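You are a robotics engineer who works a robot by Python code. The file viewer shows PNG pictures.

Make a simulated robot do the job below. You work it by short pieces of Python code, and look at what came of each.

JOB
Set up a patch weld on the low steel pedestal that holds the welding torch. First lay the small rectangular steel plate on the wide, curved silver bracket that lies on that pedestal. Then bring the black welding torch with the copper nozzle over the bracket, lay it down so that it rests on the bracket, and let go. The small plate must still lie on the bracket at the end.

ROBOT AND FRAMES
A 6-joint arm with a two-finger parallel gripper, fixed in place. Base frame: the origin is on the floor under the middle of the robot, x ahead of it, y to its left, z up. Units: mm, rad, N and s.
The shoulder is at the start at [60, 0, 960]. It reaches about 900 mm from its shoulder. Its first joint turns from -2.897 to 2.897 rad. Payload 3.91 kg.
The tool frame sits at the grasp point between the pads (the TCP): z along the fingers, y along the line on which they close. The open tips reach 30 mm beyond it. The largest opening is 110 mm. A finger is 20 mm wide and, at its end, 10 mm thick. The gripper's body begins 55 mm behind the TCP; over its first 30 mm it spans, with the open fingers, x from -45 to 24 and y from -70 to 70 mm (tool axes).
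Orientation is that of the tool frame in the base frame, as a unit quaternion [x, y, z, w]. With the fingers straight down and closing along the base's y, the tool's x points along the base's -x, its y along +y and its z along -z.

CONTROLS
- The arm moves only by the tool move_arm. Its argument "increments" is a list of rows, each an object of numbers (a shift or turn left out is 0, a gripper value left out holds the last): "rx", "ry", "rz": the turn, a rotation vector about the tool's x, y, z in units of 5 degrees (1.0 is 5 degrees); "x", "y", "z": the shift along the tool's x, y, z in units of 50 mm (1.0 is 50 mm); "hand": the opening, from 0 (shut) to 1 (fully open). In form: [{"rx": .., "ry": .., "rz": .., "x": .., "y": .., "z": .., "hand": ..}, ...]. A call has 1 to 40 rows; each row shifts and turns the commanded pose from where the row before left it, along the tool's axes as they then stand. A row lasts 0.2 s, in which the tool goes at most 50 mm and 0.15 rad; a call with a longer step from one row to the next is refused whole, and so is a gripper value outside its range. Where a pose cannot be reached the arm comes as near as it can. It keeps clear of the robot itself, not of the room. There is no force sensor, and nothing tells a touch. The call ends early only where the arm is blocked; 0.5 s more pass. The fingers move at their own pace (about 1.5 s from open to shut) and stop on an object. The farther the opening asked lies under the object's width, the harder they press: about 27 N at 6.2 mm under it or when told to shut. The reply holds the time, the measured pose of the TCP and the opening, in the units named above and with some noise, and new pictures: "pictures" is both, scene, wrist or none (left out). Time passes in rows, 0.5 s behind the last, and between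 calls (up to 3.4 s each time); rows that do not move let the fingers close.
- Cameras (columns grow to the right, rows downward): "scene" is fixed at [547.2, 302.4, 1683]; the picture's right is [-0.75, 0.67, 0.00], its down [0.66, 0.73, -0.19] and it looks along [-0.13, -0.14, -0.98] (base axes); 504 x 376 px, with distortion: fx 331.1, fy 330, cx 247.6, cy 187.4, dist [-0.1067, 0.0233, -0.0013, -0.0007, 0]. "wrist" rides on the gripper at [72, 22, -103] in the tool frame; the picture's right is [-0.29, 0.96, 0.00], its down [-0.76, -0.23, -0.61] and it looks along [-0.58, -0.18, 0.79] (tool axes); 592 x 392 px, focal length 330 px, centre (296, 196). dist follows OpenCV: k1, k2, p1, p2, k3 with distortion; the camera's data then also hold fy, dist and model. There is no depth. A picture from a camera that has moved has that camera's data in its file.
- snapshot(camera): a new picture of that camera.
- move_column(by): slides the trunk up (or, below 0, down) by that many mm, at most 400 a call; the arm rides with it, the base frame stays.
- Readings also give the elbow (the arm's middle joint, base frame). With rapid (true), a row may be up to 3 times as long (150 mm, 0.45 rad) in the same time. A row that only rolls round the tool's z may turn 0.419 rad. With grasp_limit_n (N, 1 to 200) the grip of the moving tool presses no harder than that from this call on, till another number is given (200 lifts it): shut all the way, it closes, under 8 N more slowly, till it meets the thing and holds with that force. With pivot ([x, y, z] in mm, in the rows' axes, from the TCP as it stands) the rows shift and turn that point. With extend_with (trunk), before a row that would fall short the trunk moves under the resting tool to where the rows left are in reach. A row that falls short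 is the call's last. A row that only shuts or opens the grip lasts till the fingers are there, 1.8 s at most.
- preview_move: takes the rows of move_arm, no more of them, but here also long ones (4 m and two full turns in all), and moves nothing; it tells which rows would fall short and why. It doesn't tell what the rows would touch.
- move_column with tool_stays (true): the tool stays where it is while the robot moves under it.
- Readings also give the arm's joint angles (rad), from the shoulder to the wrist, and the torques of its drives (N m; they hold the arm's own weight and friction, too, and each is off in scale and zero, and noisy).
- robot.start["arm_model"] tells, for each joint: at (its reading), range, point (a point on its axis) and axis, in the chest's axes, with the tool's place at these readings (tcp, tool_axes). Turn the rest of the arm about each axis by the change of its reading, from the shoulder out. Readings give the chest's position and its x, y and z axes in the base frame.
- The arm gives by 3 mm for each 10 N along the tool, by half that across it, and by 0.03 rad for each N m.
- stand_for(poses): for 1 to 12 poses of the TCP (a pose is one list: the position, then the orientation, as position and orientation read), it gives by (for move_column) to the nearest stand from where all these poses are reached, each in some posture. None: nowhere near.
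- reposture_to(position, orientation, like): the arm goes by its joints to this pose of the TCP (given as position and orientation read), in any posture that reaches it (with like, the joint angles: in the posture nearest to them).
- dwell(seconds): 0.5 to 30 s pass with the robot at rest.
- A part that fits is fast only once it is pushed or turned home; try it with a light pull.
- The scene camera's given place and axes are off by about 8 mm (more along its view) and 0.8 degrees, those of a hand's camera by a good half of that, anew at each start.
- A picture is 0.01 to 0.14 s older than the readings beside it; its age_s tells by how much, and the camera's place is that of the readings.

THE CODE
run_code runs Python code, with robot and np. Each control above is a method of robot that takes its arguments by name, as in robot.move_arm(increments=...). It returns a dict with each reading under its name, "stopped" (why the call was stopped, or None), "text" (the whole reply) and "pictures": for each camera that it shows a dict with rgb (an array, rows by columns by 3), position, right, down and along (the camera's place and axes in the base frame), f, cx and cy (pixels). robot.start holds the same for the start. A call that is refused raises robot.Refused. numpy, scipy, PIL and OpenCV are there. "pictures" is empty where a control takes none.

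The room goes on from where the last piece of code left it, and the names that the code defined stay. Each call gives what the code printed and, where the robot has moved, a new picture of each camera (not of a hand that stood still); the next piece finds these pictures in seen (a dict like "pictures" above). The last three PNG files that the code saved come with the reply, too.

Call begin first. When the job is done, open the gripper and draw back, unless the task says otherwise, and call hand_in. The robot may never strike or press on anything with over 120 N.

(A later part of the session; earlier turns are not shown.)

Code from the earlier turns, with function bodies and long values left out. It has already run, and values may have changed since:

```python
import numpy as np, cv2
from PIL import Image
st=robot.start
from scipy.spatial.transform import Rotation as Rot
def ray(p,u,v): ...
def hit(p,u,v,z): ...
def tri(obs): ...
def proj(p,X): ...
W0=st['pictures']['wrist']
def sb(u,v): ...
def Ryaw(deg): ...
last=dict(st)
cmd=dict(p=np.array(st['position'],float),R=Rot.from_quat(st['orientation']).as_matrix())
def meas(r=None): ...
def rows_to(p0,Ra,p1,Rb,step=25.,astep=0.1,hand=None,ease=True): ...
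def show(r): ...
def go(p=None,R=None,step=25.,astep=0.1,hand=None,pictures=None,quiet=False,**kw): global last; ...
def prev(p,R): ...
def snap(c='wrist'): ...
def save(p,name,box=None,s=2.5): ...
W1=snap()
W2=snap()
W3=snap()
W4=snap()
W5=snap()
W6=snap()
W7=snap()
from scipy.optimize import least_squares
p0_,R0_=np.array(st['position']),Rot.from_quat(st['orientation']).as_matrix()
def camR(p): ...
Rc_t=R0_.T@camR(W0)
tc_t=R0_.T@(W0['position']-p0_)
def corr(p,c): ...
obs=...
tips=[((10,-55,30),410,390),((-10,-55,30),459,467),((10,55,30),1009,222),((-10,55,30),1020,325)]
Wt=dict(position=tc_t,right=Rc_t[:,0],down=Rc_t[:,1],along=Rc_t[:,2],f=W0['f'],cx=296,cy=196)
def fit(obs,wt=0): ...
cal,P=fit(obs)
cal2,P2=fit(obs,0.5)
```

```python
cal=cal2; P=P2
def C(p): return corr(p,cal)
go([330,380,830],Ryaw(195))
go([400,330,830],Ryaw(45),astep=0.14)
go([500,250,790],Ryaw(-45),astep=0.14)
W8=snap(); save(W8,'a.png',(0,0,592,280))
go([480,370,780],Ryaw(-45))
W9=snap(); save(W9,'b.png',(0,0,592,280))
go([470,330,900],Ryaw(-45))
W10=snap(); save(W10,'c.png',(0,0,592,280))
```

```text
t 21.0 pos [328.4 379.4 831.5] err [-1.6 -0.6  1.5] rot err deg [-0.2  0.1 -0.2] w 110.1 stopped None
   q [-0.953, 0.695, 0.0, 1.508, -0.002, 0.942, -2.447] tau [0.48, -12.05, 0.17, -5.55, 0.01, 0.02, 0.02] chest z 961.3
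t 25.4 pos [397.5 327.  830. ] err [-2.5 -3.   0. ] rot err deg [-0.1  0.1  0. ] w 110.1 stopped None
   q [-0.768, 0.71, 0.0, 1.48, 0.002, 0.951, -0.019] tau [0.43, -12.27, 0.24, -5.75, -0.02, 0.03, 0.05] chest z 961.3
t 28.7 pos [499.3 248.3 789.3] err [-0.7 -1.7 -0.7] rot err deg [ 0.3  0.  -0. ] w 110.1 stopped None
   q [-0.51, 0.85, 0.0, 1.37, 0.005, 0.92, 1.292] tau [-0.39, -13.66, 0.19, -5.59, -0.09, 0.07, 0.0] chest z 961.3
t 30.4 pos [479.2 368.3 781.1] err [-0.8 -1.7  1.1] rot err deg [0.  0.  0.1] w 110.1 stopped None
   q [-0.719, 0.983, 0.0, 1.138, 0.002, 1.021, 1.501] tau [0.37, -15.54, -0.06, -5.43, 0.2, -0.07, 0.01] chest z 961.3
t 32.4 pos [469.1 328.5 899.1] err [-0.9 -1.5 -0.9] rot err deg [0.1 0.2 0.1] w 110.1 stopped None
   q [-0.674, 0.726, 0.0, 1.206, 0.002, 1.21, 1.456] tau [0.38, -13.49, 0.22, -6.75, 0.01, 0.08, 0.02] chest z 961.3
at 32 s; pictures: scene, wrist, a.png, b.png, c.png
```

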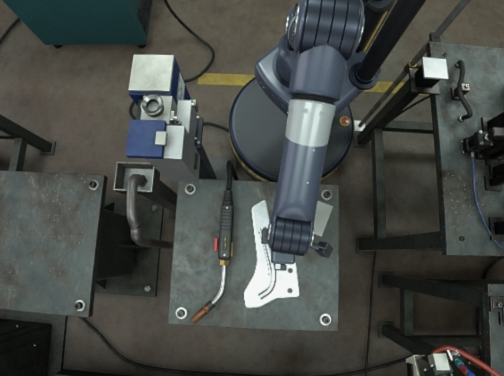

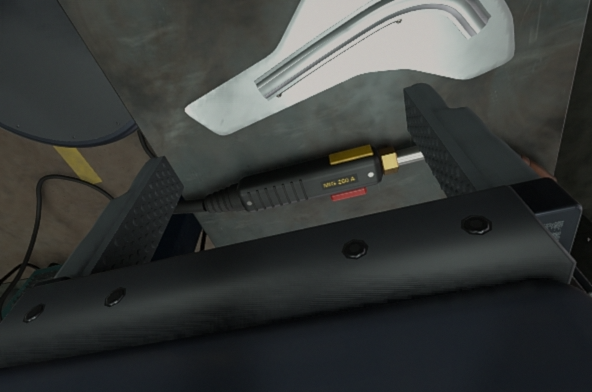

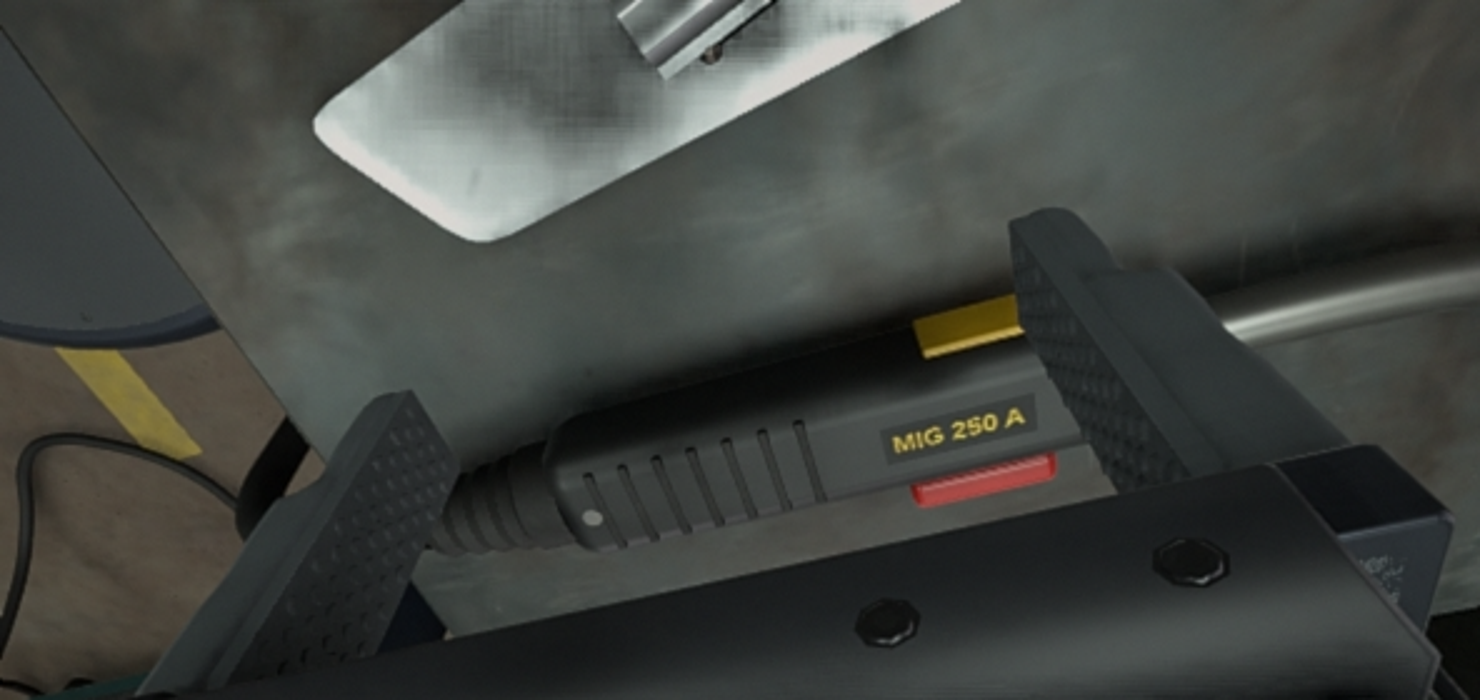

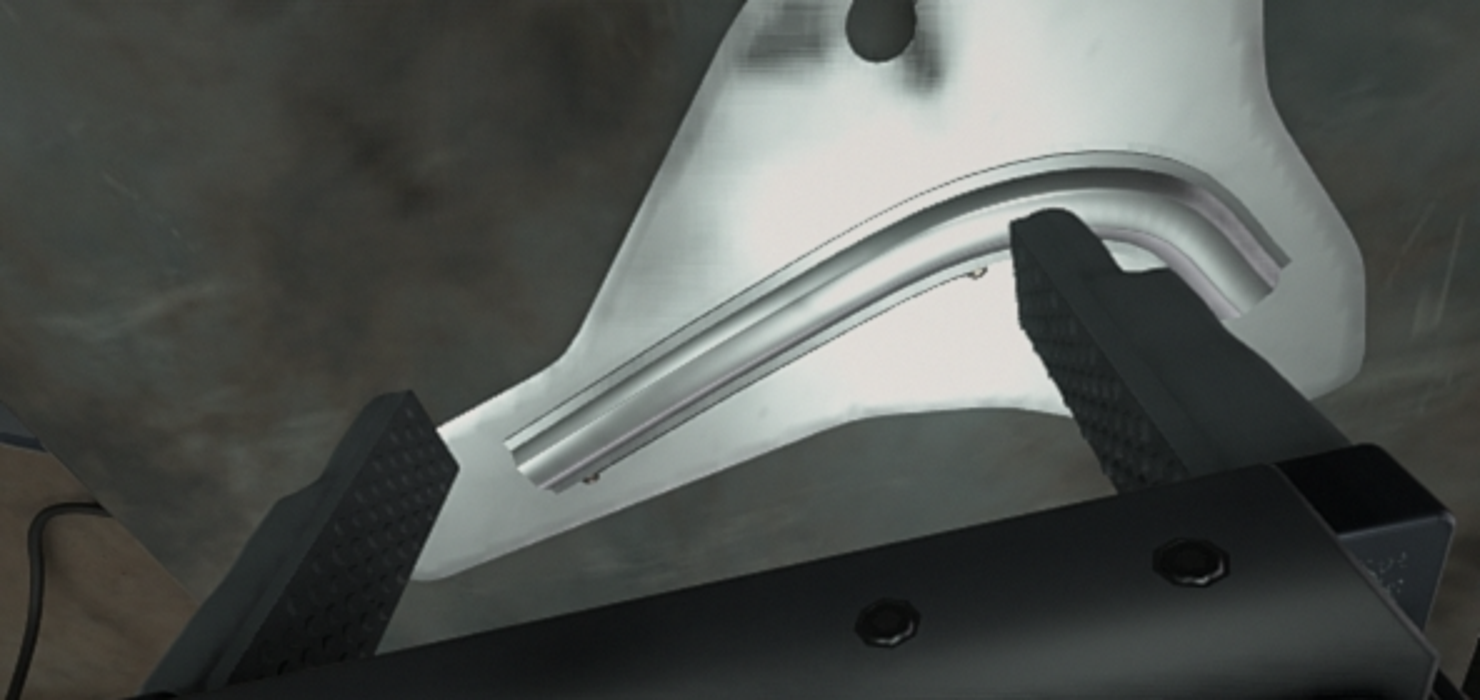

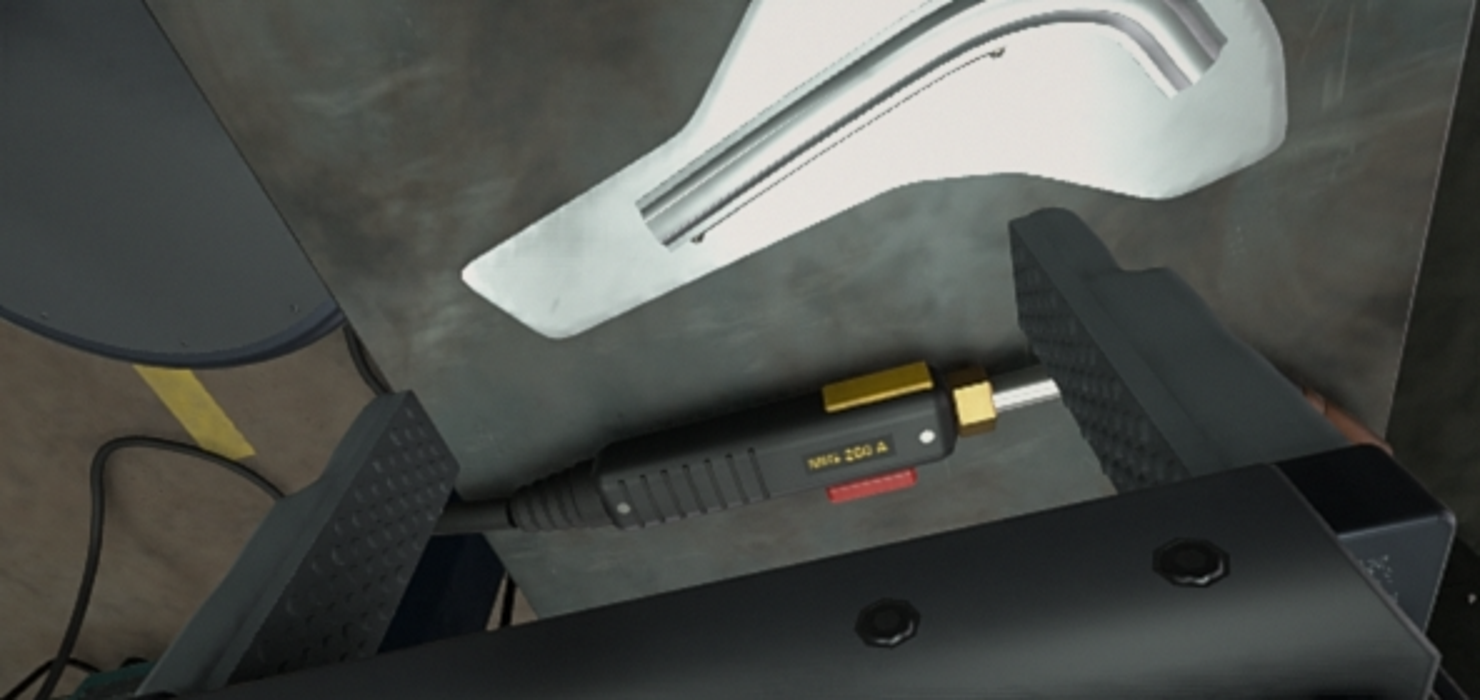

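```python
def projN(p,X):
    d=X-p['position']; zc=d@p['along']
    x=d@p['right']/zc; y=d@p['down']/zc
    if 'dist' in p:
        k1,k2,p1,p2,k3=p['dist'];r2=x*x+y*y;c=1+k1*r2+k2*r2*r2+k3*r2**3
        x,y=x*c+2*p1*x*y+p2*(r2+2*x*x), y*c+p1*(r2+2*y*y)+2*p2*x*y
    return p['cx']+p['f']*x,p['cy']+p.get('fy',p['f'])*y
# pedestal coords: a along 45deg (away), b along 135deg (left)
ea=np.array([1,1,0])/2**.5; eb=np.array([-1,1,0])/2**.5
def ab(X): return np.array([X@ea,X@eb,X[2]])
def xy(a,b,z=0): return a*ea+b*eb+np.array([0,0,z])
def ortho(p,z,a0=380,a1=880,b0=-400,b1=120,s=2.4,grid=True):
    A,B=np.meshgrid(np.arange(a0,a1,1/s),np.arange(b1,b0,-1/s))
    X=A[...,None]*ea+B[...,None]*eb+np.array([0,0,z])
    u,v=projN(p,X)
    im=cv2.remap(p['rgb'],(u-.5).astype('f4'),(v-.5).astype('f4'),cv2.INTER_CUBIC).copy()
    if grid:
        ov=im.copy()
        for a in range(int(np.ceil(a0/50)*50),a1,50):
            cv2.line(ov,(int((a-a0)*s),0),(int((a-a0)*s),im.shape[0]),(0,255,255),1); cv2.putText(im,str(a),(int((a-a0)*s)+2,14),0,.5,(255,255,0),1)
        for b in range(int(np.ceil(b0/50)*50),b1,50):
            cv2.line(ov,(0,int((b1-b)*s)),(im.shape[1],int((b1-b)*s)),(0,255,255),1); cv2.putText(im,str(b),(2,int((b1-b)*s)-2),0,.5,(255,255,0),1)
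        im=cv2.addWeighted(im,.75,ov,.25,0)
    return im
Image.fromarray(ortho(C(W1),681)).save('a.png')
def T(*o): 
    X,e=tri([(C(p),U/2.5,V/2.5) for p,U,V in o]); return X,ab(X),e
print('screw rear',T((W1,290,87),(W8,593,518),(W10,623,508)))
print('screw front',T((W1,416,390),(W4,157,488),(W10,927,436)))
print('tack1',T((W1,587,200),(W4,366,86),(W8,712,54),(W9,590,479),(W10,698,238)))
print('tack2',T((W1,697,414),(W4,672,454),(W5,463,252),(W9,978,273),(W10,996,53)))
print('tip',T((W8,313,125),(W10,461,273),(W3,153,522)))
print('red rear',T((W1,327,292),(W8,916,497),(W10,829,496)))
print('yellow rear top',T((W1,431,309),(W4,134,338),(W8,924,358),(W10,826,411)))
print('yellow rear bottom',T((W1,446,291),(W4,174,306),(W8,912,320),(W10,822,387)))
save(W9,'b.png',(180,150,260,215),14)
save(W5,'c.png',(50,60,130,125),14)
```

```text
screw rear (array([504.3, 164.2, 714.3]), array([ 472.7, -240.5,  714.3]), [0.9, 1.1, 1.0])
screw front (array([600.2, 262. , 716. ]), array([ 609.7, -239.2,  716. ]), [1.1, 0.4, 0.8])
tack1 (array([481.9, 280.8, 683.8]), array([ 539.3, -142.2,  683.8]), [0.8, 0.6, 1.1, 0.9, 1.1])
tack2 (array([544.2, 389.5, 682.9]), array([ 660.2, -109.4,  682.9]), [0.5, 0.1, 1.1, 1.1, 2.0])
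tip (array([402.8, 220.4, 683.5]), array([ 440.7, -129. ,  683.5]), [1.5, 0.2, 1.4])
red rear (array([589. , 206. , 699.8]), array([ 562.2, -270.8,  699.8]), [0.9, 1.5, 1.1])
yellow rear top (array([559.5, 249.2, 708.7]), array([ 571.8, -219.4,  708.7]), [1.9, 0.7, 1.1, 1.1])
yellow rear bottom (array([557.8, 250.3, 691.9]), array([ 571.4, -217.4,  691.9]), [1.3, 0.3, 1.5, 0.8])
at 32 s; pictures: a.png, b.png, c.png
```

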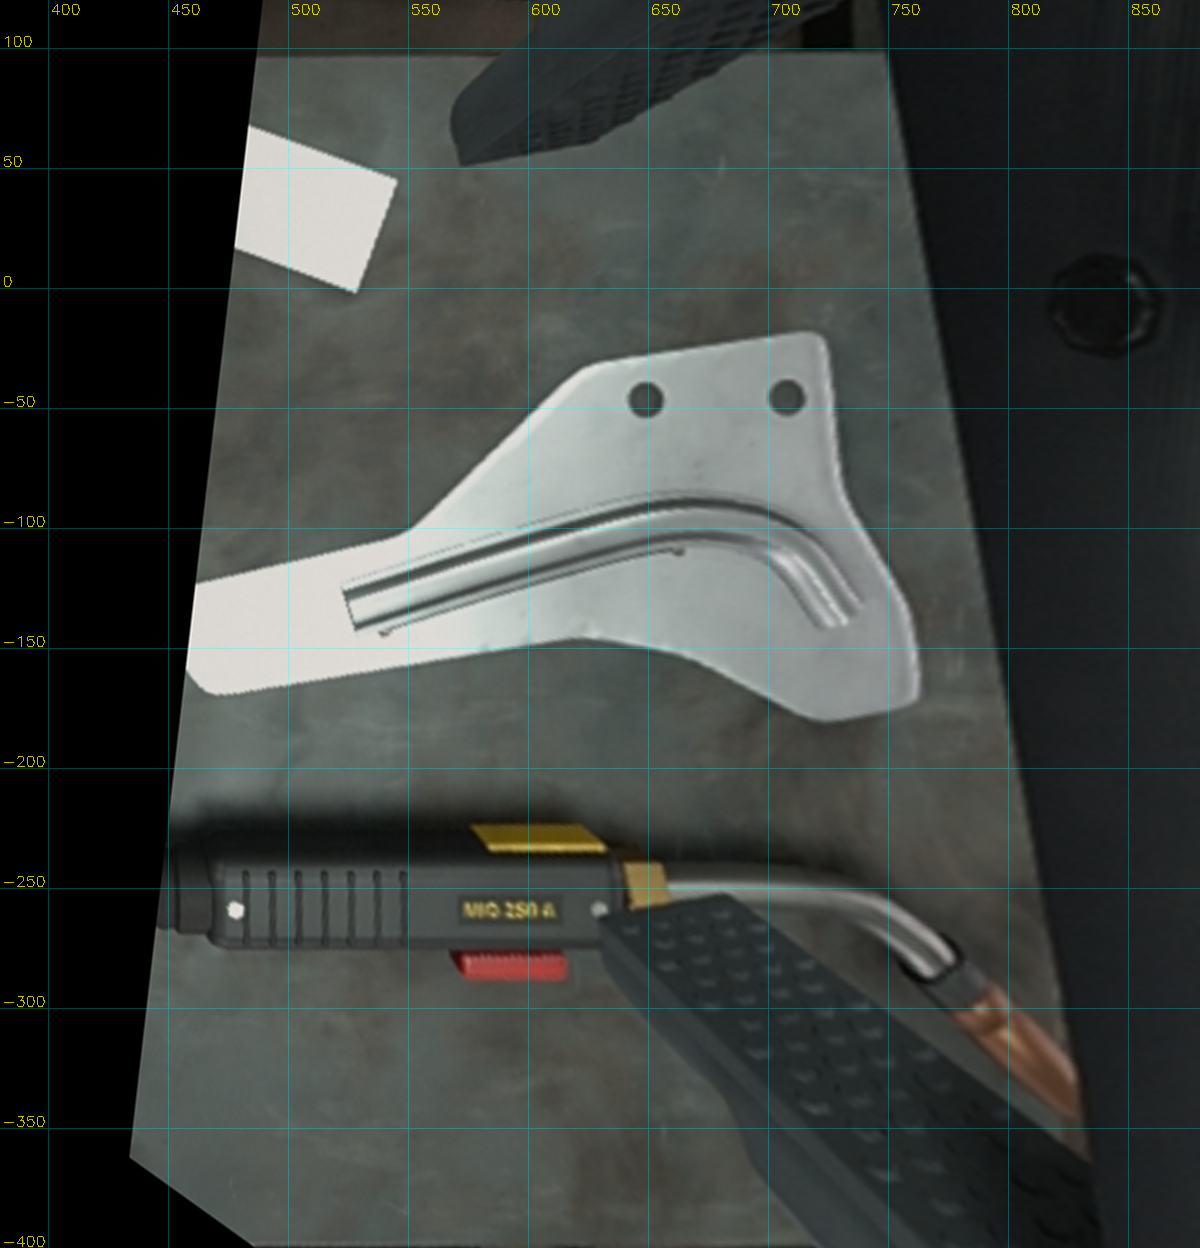

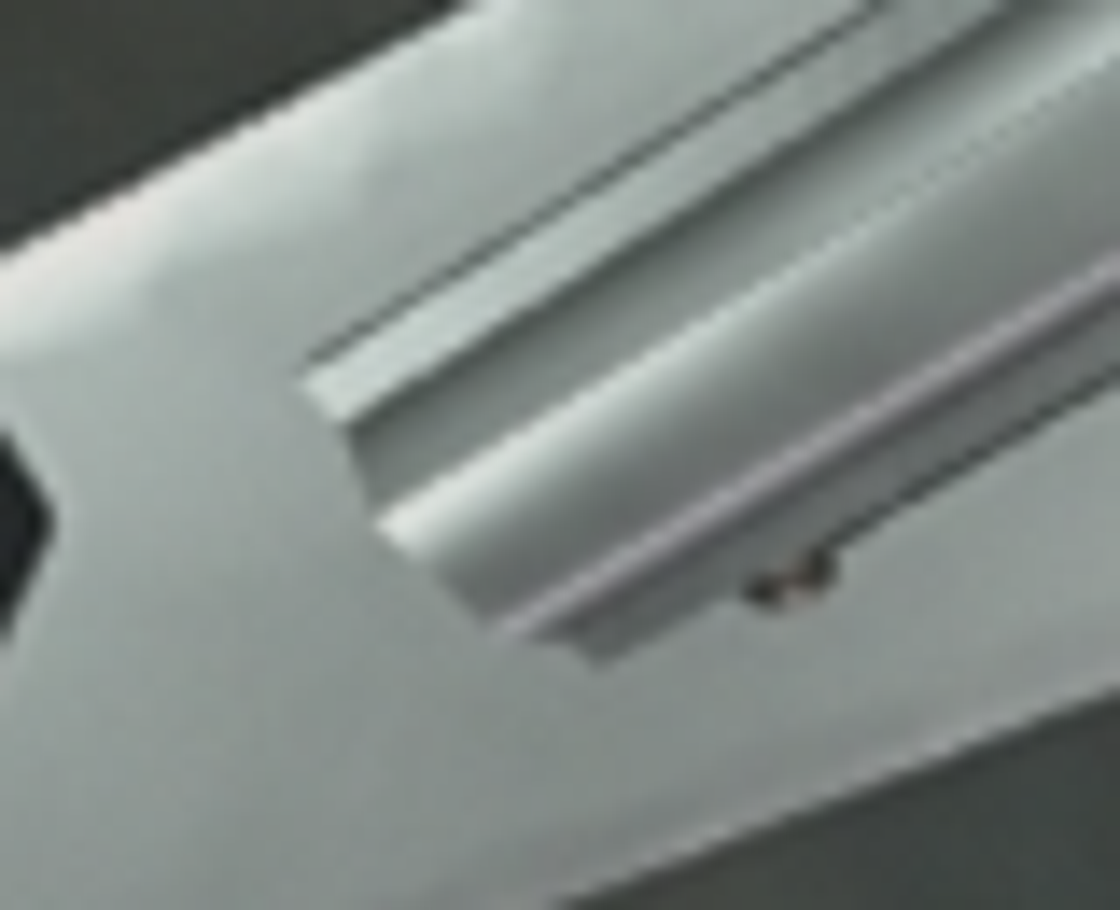

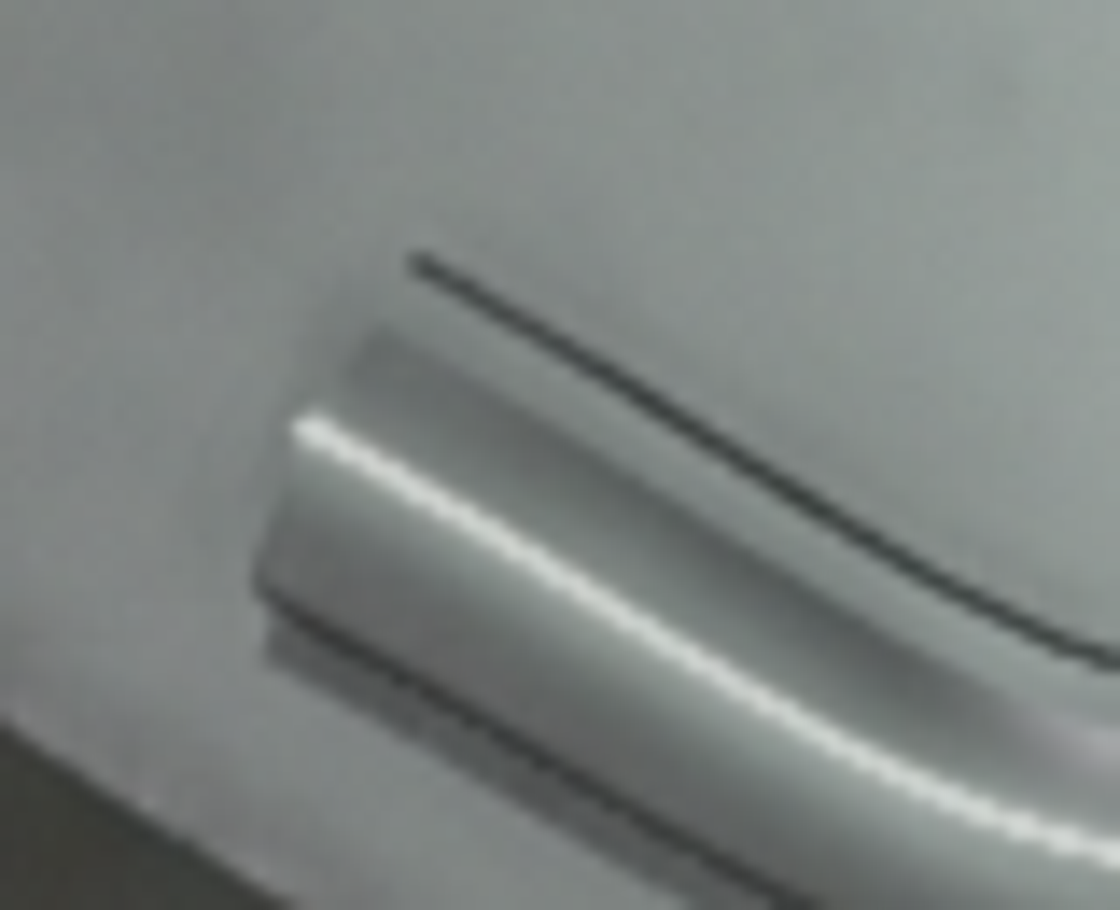

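```python
pc=np.mean([P[k] for k in ['p1','p2','p3','p4']],0); print(pc)
def avg(n=3):
    global last
    ps=[];qs=[];ts=[]
    for i in range(n):
        last=robot.dwell(seconds=0.5); p,R=meas(); ps.append(p);qs.append(last['orientation']);ts.append(last['joint torques'])
    return np.mean(ps,0),Rot.from_quat(qs).mean().as_matrix(),np.mean(ts,0)
def settle(pt,Rt,it=2,z=True):
    for i in range(it):
        p,R,_=avg(2)
        e=np.array(pt)-p
        if not z: e[2]=0
        dR=Rt@R.T
        go(cmd['p']+e,dR@cmd['R'],quiet=True)
    p,R,t=avg(2); print('settled',p,'err',p-pt,np.degrees(Rot.from_matrix(R@Rt.T).as_rotvec()).round(2).tolist(),'cmd',cmd['p'])
go([pc[0],pc[1],800],Ryaw(25),astep=0.14,hand=72/110)
go([pc[0],pc[1],728],Ryaw(25))
settle([pc[0],pc[1],728],Ryaw(25))
W11=snap()
def overlay(p,pts,name,s=2.5,box=(0,0,592,280)):
    im=np.array(Image.fromarray(p['rgb']).crop(box).resize((int((box[2]-box[0])*s),int((box[3]-box[1])*s)),Image.BICUBIC))
    for X in pts:
        u,v=(proj(C(p),X)-box[:2])*s
        cv2.circle(im,(int(u),int(v)),4,(255,0,0),1)
    Image.fromarray(im).save(name)
overlay(W11,[P[k] for k in ['p1','p2','p3','p4']],'a.png')
```

```text
[319.  373.  681.9]
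t 35.1 pos [317.9 369.8 800.8] err [-1.1 -3.2  0.8] rot err deg [-0.2  0.1  0.1] w 72.0 stopped None
   q [-0.962, 0.73, 0.0, 1.569, -0.002, 0.846, 0.525] tau [0.61, -12.06, 0.18, -4.98, 0.16, -0.05, 0.05] chest z 961.3
t 36.4 pos [318.  371.2 727.3] err [-1.  -1.8 -0.7] rot err deg [-0.2  0.2 -0. ] w 72.0 stopped None
   q [-0.962, 0.885, 0.0, 1.574, 0.0, 0.684, 0.527] tau [0.12, -13.55, 0.21, -3.56, 0.04, -0.04, 0.02] chest z 961.4
settled [318.6 375.4 726.6] err [-0.5  2.4 -1.4] [0.07, -0.34, -0.04] cmd [319.6 376.4 727.5]
at 41 s; pictures: scene, wrist, a.png
```

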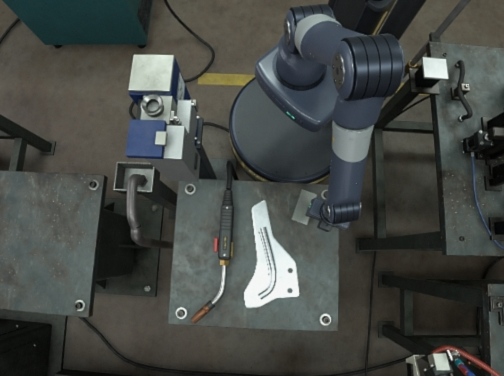

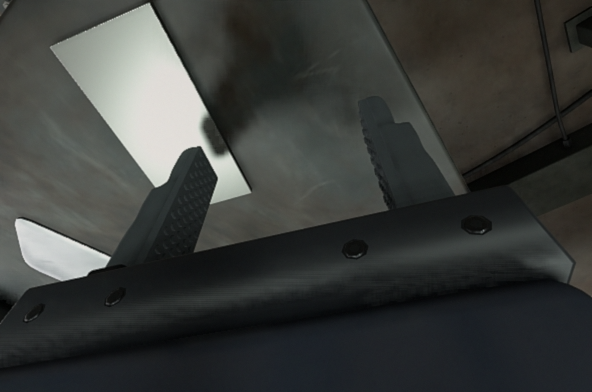

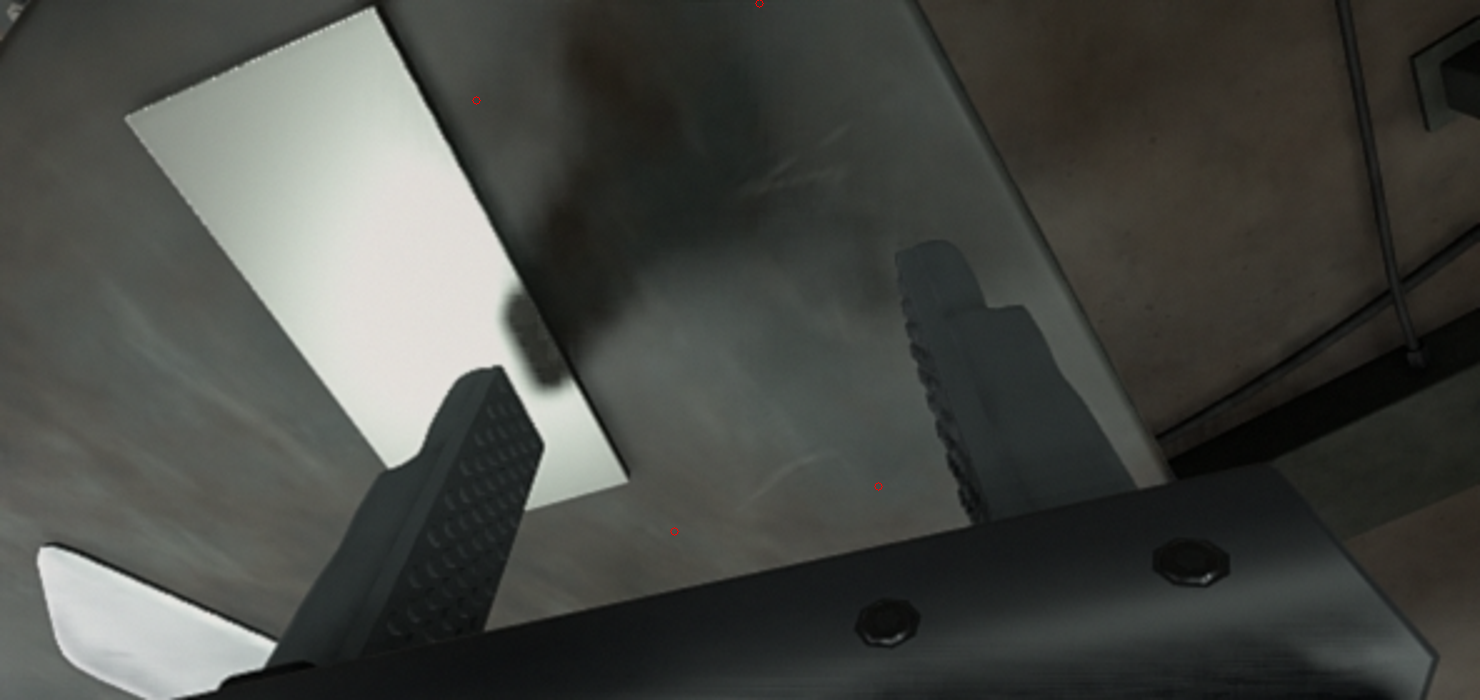

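```python
for U,V in [(125,119),(374,8),(629,481)]: print(hit(C(W11),U/2.5,V/2.5,682))
go([pc[0],pc[1],790],Ryaw(25))
go([310,335,790],Ryaw(25))
W12=snap(); save(W12,'a.png',(0,0,592,280))
S1=snap('scene'); save(S1,'b.png',(150,140,360,350),5)
```

```text
[296.1 270.5 682. ]
[272.9 314.7 682. ]
[360.9 360.1 682. ]
t 42.0 pos [318.4 370.6 790.5] err [-0.6 -2.4  0.5] rot err deg [-0.3  0.2 -0. ] w 72.0 stopped None
   q [-0.963, 0.749, 0.0, 1.573, -0.002, 0.824, 0.527] tau [0.55, -12.6, 0.19, -5.0, 0.05, 0.11, 0.01] chest z 961.3
t 42.9 pos [308.9 334.5 791.2] err [-1.1 -0.5  1.2] rot err deg [-0.1  0.1 -0. ] w 72.0 stopped None
   q [-0.929, 0.682, 0.0, 1.702, -0.002, 0.759, 0.494] tau [-0.08, -11.05, 0.27, -4.64, -0.09, 0.11, 0.07] chest z 961.3
at 43 s; pictures: scene, wrist, a.png, b.png
```

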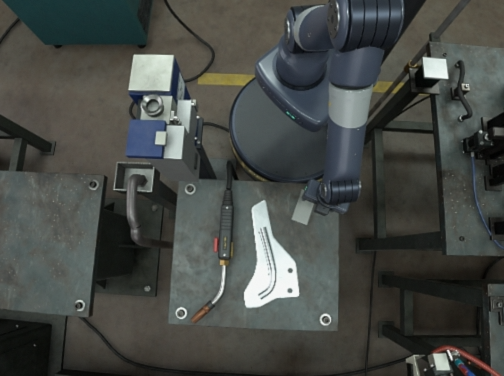

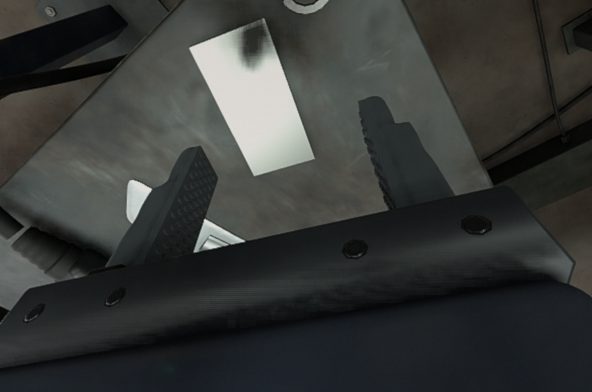

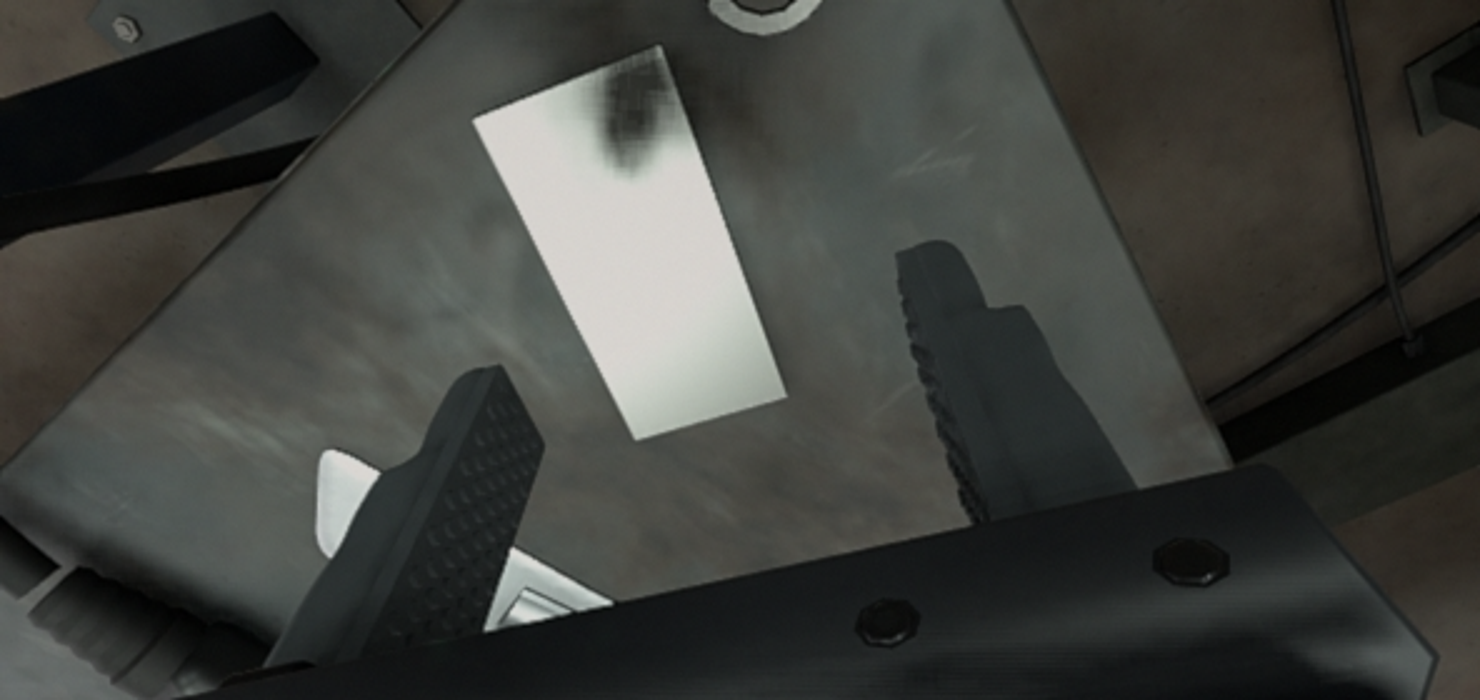

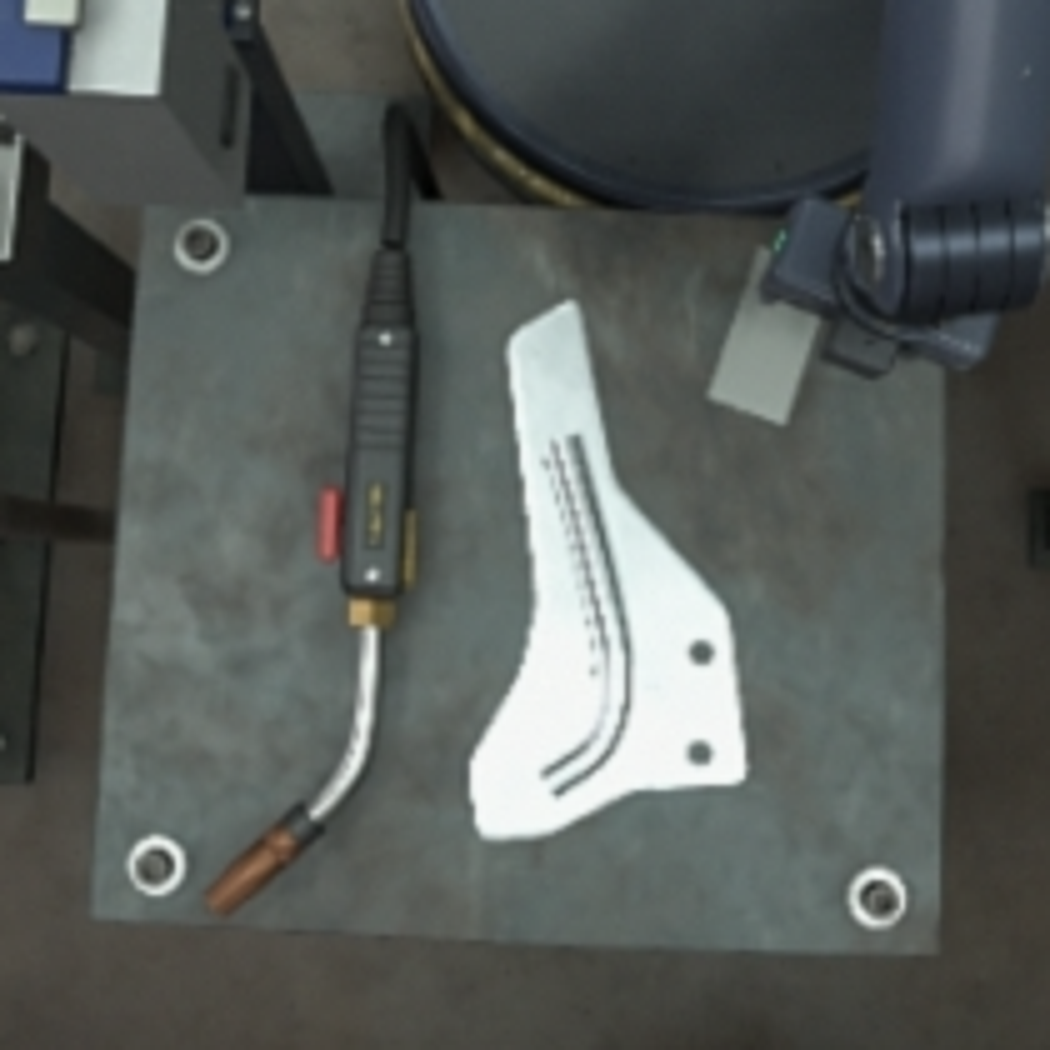

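```python
Q=np.array([hit(C(W12),U/2.5,V/2.5,682) for U,V in [(472,121),(660,45),(787,397),(636,440)]]); print(Q)
print(T((W12,472,121),(W11,125,119)),T((W12,660,45),(W11,374,8)),T((W12,787,397),(W11,629,481)))
pc=Q.mean(0); d=(Q[2]+Q[3]-Q[0]-Q[1]); yawp=np.degrees(np.arctan2(d[1],d[0])); print(pc,yawp,np.linalg.norm(d)/2)
go([pc[0],pc[1],760],Ryaw(yawp))
go([pc[0],pc[1],728],Ryaw(yawp),step=12)
p,R,t=avg(3); print(p,t)
W13=snap(); overlay(W13,Q,'a.png')
```

```text
[[296.6 271.2 682. ]
 [273.2 315.3 682. ]
 [362.2 361.4 682. ]
 [384.9 317.4 682. ]]
(array([295.8, 271.7, 683.8]), array([401.2, -17. , 683.8]), [0.3, 0.3]) (array([272.7, 315.5, 684.3]), array([415.9,  30.3, 684.3]), [0.2, 0.2]) (array([360.6, 360.7, 683.4]), array([510. ,   0.1, 683.4]), [0.8, 0.8])
[329.2 316.4 682. ] 27.497166854994084 99.91872899132616
t 43.6 pos [328.  314.2 760.2] err [-1.2 -2.2  0.2] rot err deg [0.1 0.  0. ] w 72.0 stopped None
   q [-0.864, 0.747, 0.0, 1.721, 0.0, 0.674, 0.382] tau [0.96, -11.53, 0.2, -4.1, 0.15, 0.06, 0.06] chest z 961.4
t 44.9 pos [328.1 314.  729.2] err [-1.1 -2.4  1.2] rot err deg [-0.1 -0.1 -0.1] w 72.0 stopped None
   q [-0.864, 0.827, 0.0, 1.716, -0.002, 0.599, 0.386] tau [-0.1, -12.64, 0.08, -3.15, 0.02, -0.05, 0.07] chest z 961.3
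[328.  313.9 729.4] [  0.2 -12.4   0.3  -3.4   0.    0.    0. ]
at 46 s; pictures: scene, wrist, a.png
```

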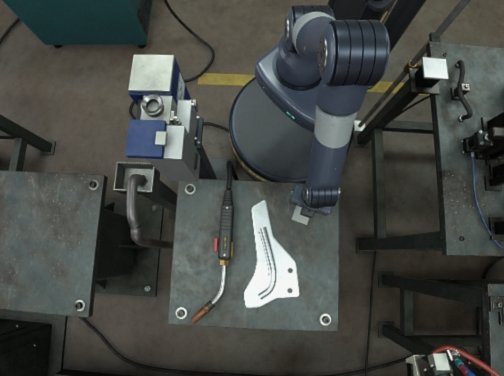

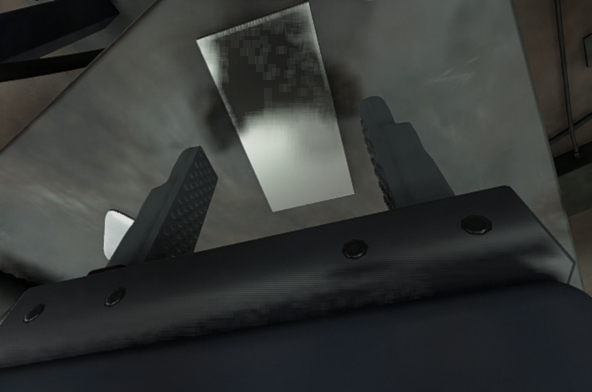

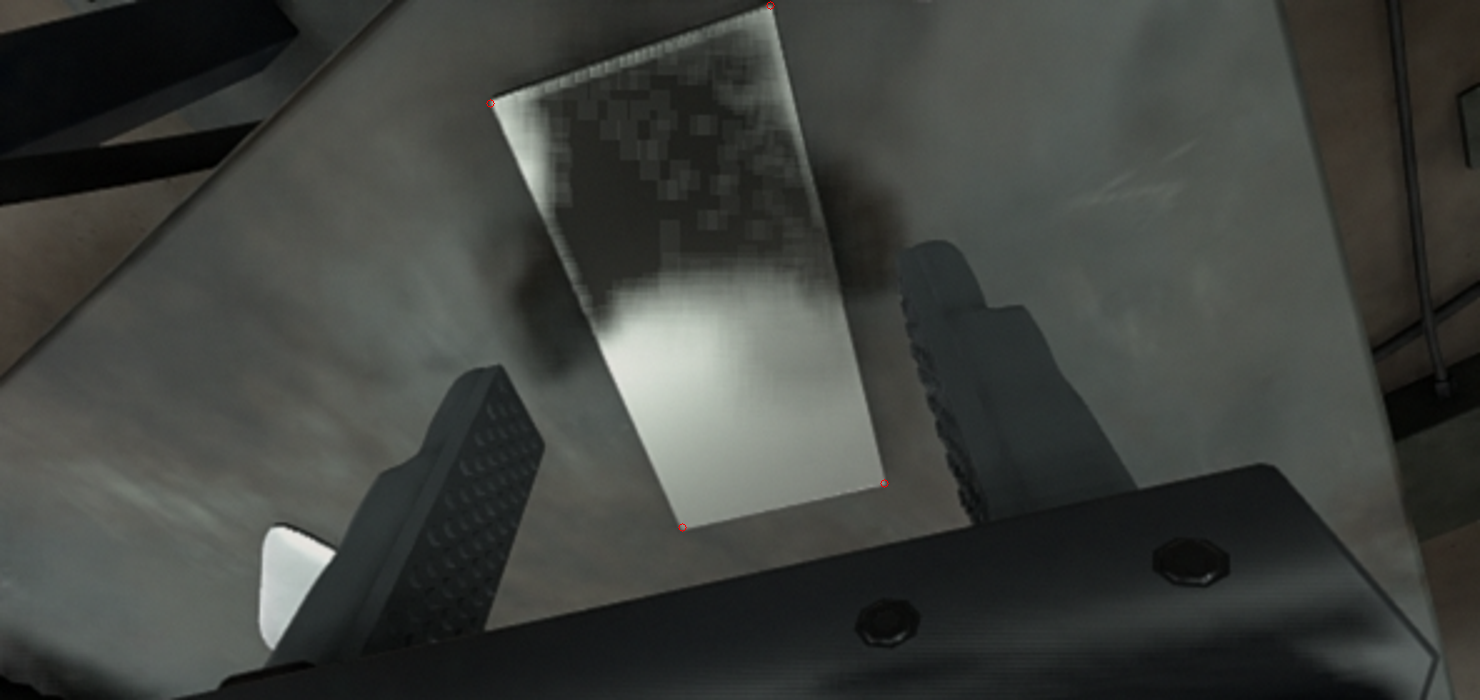

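```python
tx,ty=pc[0]+0.8,pc[1]+1.8
go([tx,ty,718],hand=63/110,step=5,quiet=True)
for z in [718,715,713,711.5,710,708.5,707,705.5]:
    go([tx,ty,z],quiet=True)
    p,R,t=avg(2); print(z,p,round(p[2]-z,1),t.round(2).tolist())
    if p[2]-z>3.0: break
W14=snap(); overlay(W14,Q,'a.png')
```

```text
718 [329.3 315.6 719.3] 1.3 [0.36, -12.5, 0.26, -3.39, 0.02, 0.03, 0.03]
715 [330.5 316.9 714.3] -0.7 [0.15, -12.49, 0.15, -3.24, -0.0, 0.02, 0.04]
713 [329.3 316.6 714.2] 1.2 [0.09, -12.68, 0.2, -3.18, 0.02, 0.04, 0.02]
711.5 [329.7 316.6 711.5] 0.0 [0.1, -12.56, 0.12, -3.14, 0.0, 0.02, 0.02]
710 [329.2 316.7 709.8] -0.2 [0.22, -12.73, 0.24, -3.22, 0.03, 0.03, 0.06]
708.5 [329.  316.9 709.5] 1.0 [-0.24, -11.66, 0.12, -2.6, -0.02, 0.04, 0.08]
707 [329.1 316.6 709.5] 2.5 [0.74, -10.52, 0.21, -2.42, -0.14, -0.16, 0.02]
705.5 [329.1 316.6 709.5] 4.0 [1.14, -9.83, 0.16, -2.27, -0.32, -0.2, 0.02]
at 59 s; pictures: scene, wrist, a.png
```

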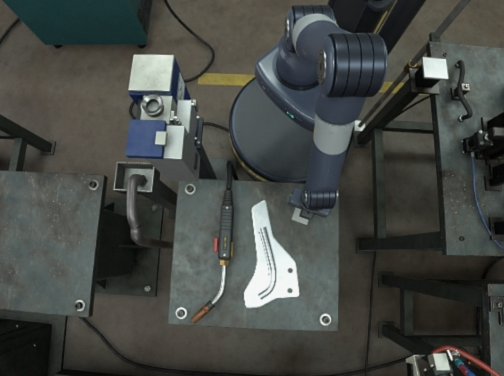

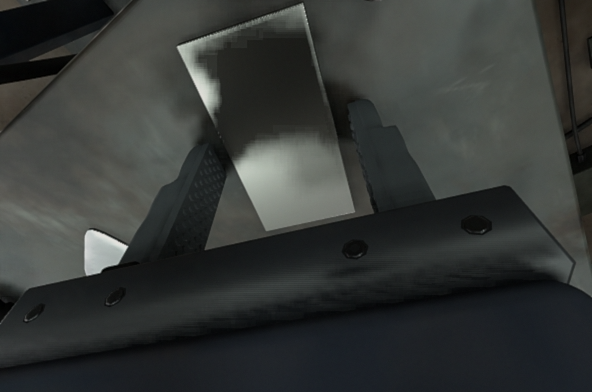

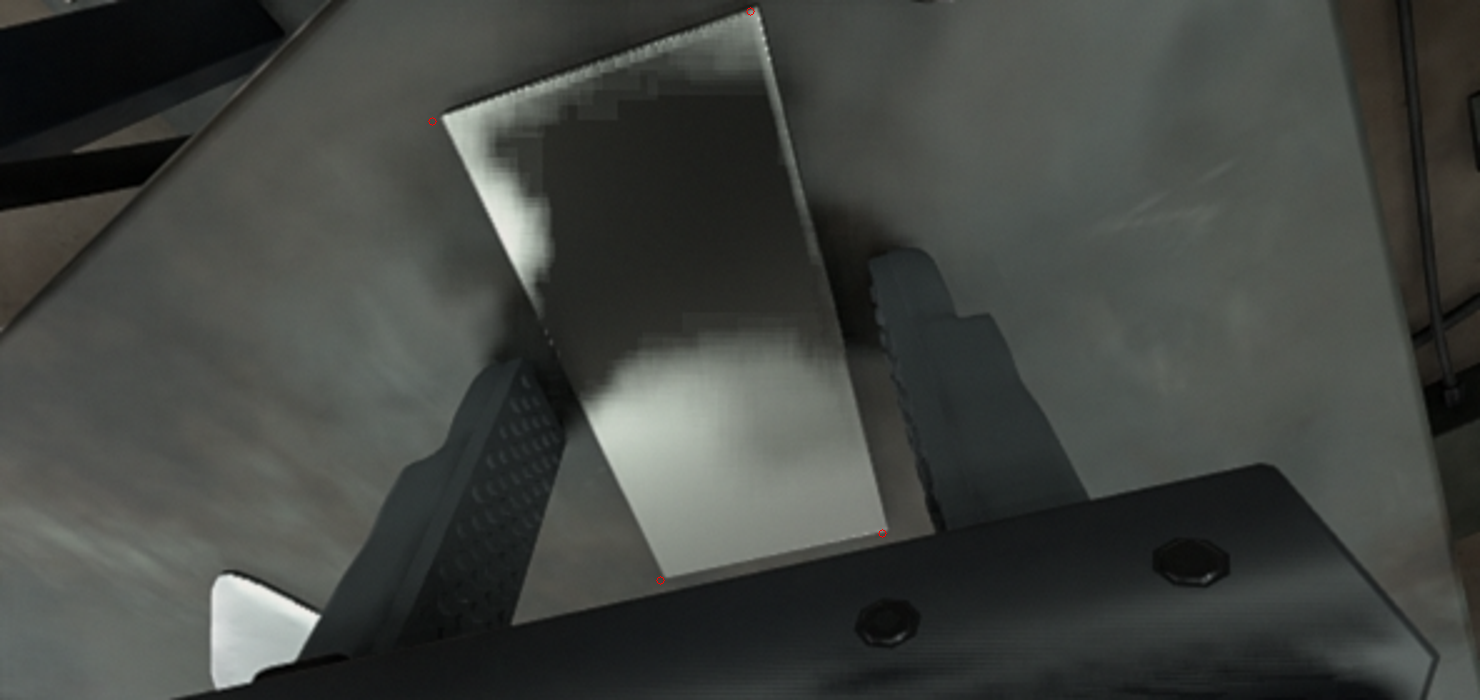

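```python
go([tx,ty,709.2],quiet=True); print(avg(2))
def grip(w,n=1,**kw):
    global last
    last=robot.move_arm(increments=[dict(hand=float(np.clip(w/110,0,1)))]+[dict(x=0.)]*n,**kw); show(last)
grip(52); grip(0,3)
pg,Rg,t=avg(2); print(pg,t)
W15=snap(); save(W15,'a.png',(0,0,592,280))
go([tx,ty,725],step=4)
go([tx,ty,750],step=8)
W16=snap(); save(W16,'b.png',(0,0,592,280))
```

```text
(array([329.1, 316.7, 709.5]), array([[-0.9, -0.5,  0. ],
       [-0.5,  0.9,  0. ],
       [-0. ,  0. , -1. ]]), array([ -0.2, -11.8,   0.2,  -2.6,   0.1,   0.2,   0. ]))
t 61.6 pos [328.5 317.4 710.6] err [-1.5 -0.8  1.4] rot err deg [ 0.   0.  -0.1] w 51.9 stopped None
   q [-0.866, 0.876, 0.0, 1.703, 0.0, 0.562, 0.386] tau [0.96, -12.13, 0.17, -2.54, 0.04, 0.03, -0.01] chest z 961.4
t 62.8 pos [328.6 317.9 710.7] err [-1.4 -0.3  1.5] rot err deg [ 0.   0.  -0.1] w 49.4 stopped None
   q [-0.866, 0.878, 0.0, 1.7, 0.002, 0.564, 0.387] tau [0.14, -12.08, 0.18, -3.43, 0.18, -0.08, 0.0] chest z 961.3
[330.4 317.5 710.1] [ -0.  -12.2   0.1  -3.1  -0.1  -0.3   0.1]
t 65.3 pos [328.2 315.6 726.5] err [-1.8 -2.6  1.5] rot err deg [-0.1 -0.  -0.1] w 49.4 stopped None
   q [-0.864, 0.836, 0.0, 1.707, 0.0, 0.599, 0.386] tau [-0.4, -13.02, 0.25, -3.23, 0.12, 0.0, 0.05] chest z 961.3
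t 66.8 pos [330.4 316.4 750.7] err [ 0.4 -1.8  0.7] rot err deg [-0.   0.1 -0.1] w 49.4 stopped None
   q [-0.864, 0.775, 0.0, 1.71, 0.0, 0.656, 0.386] tau [0.21, -12.32, 0.4, -4.18, 0.03, 0.12, 0.03] chest z 961.3
at 67 s; pictures: scene, wrist, a.png, b.png
```

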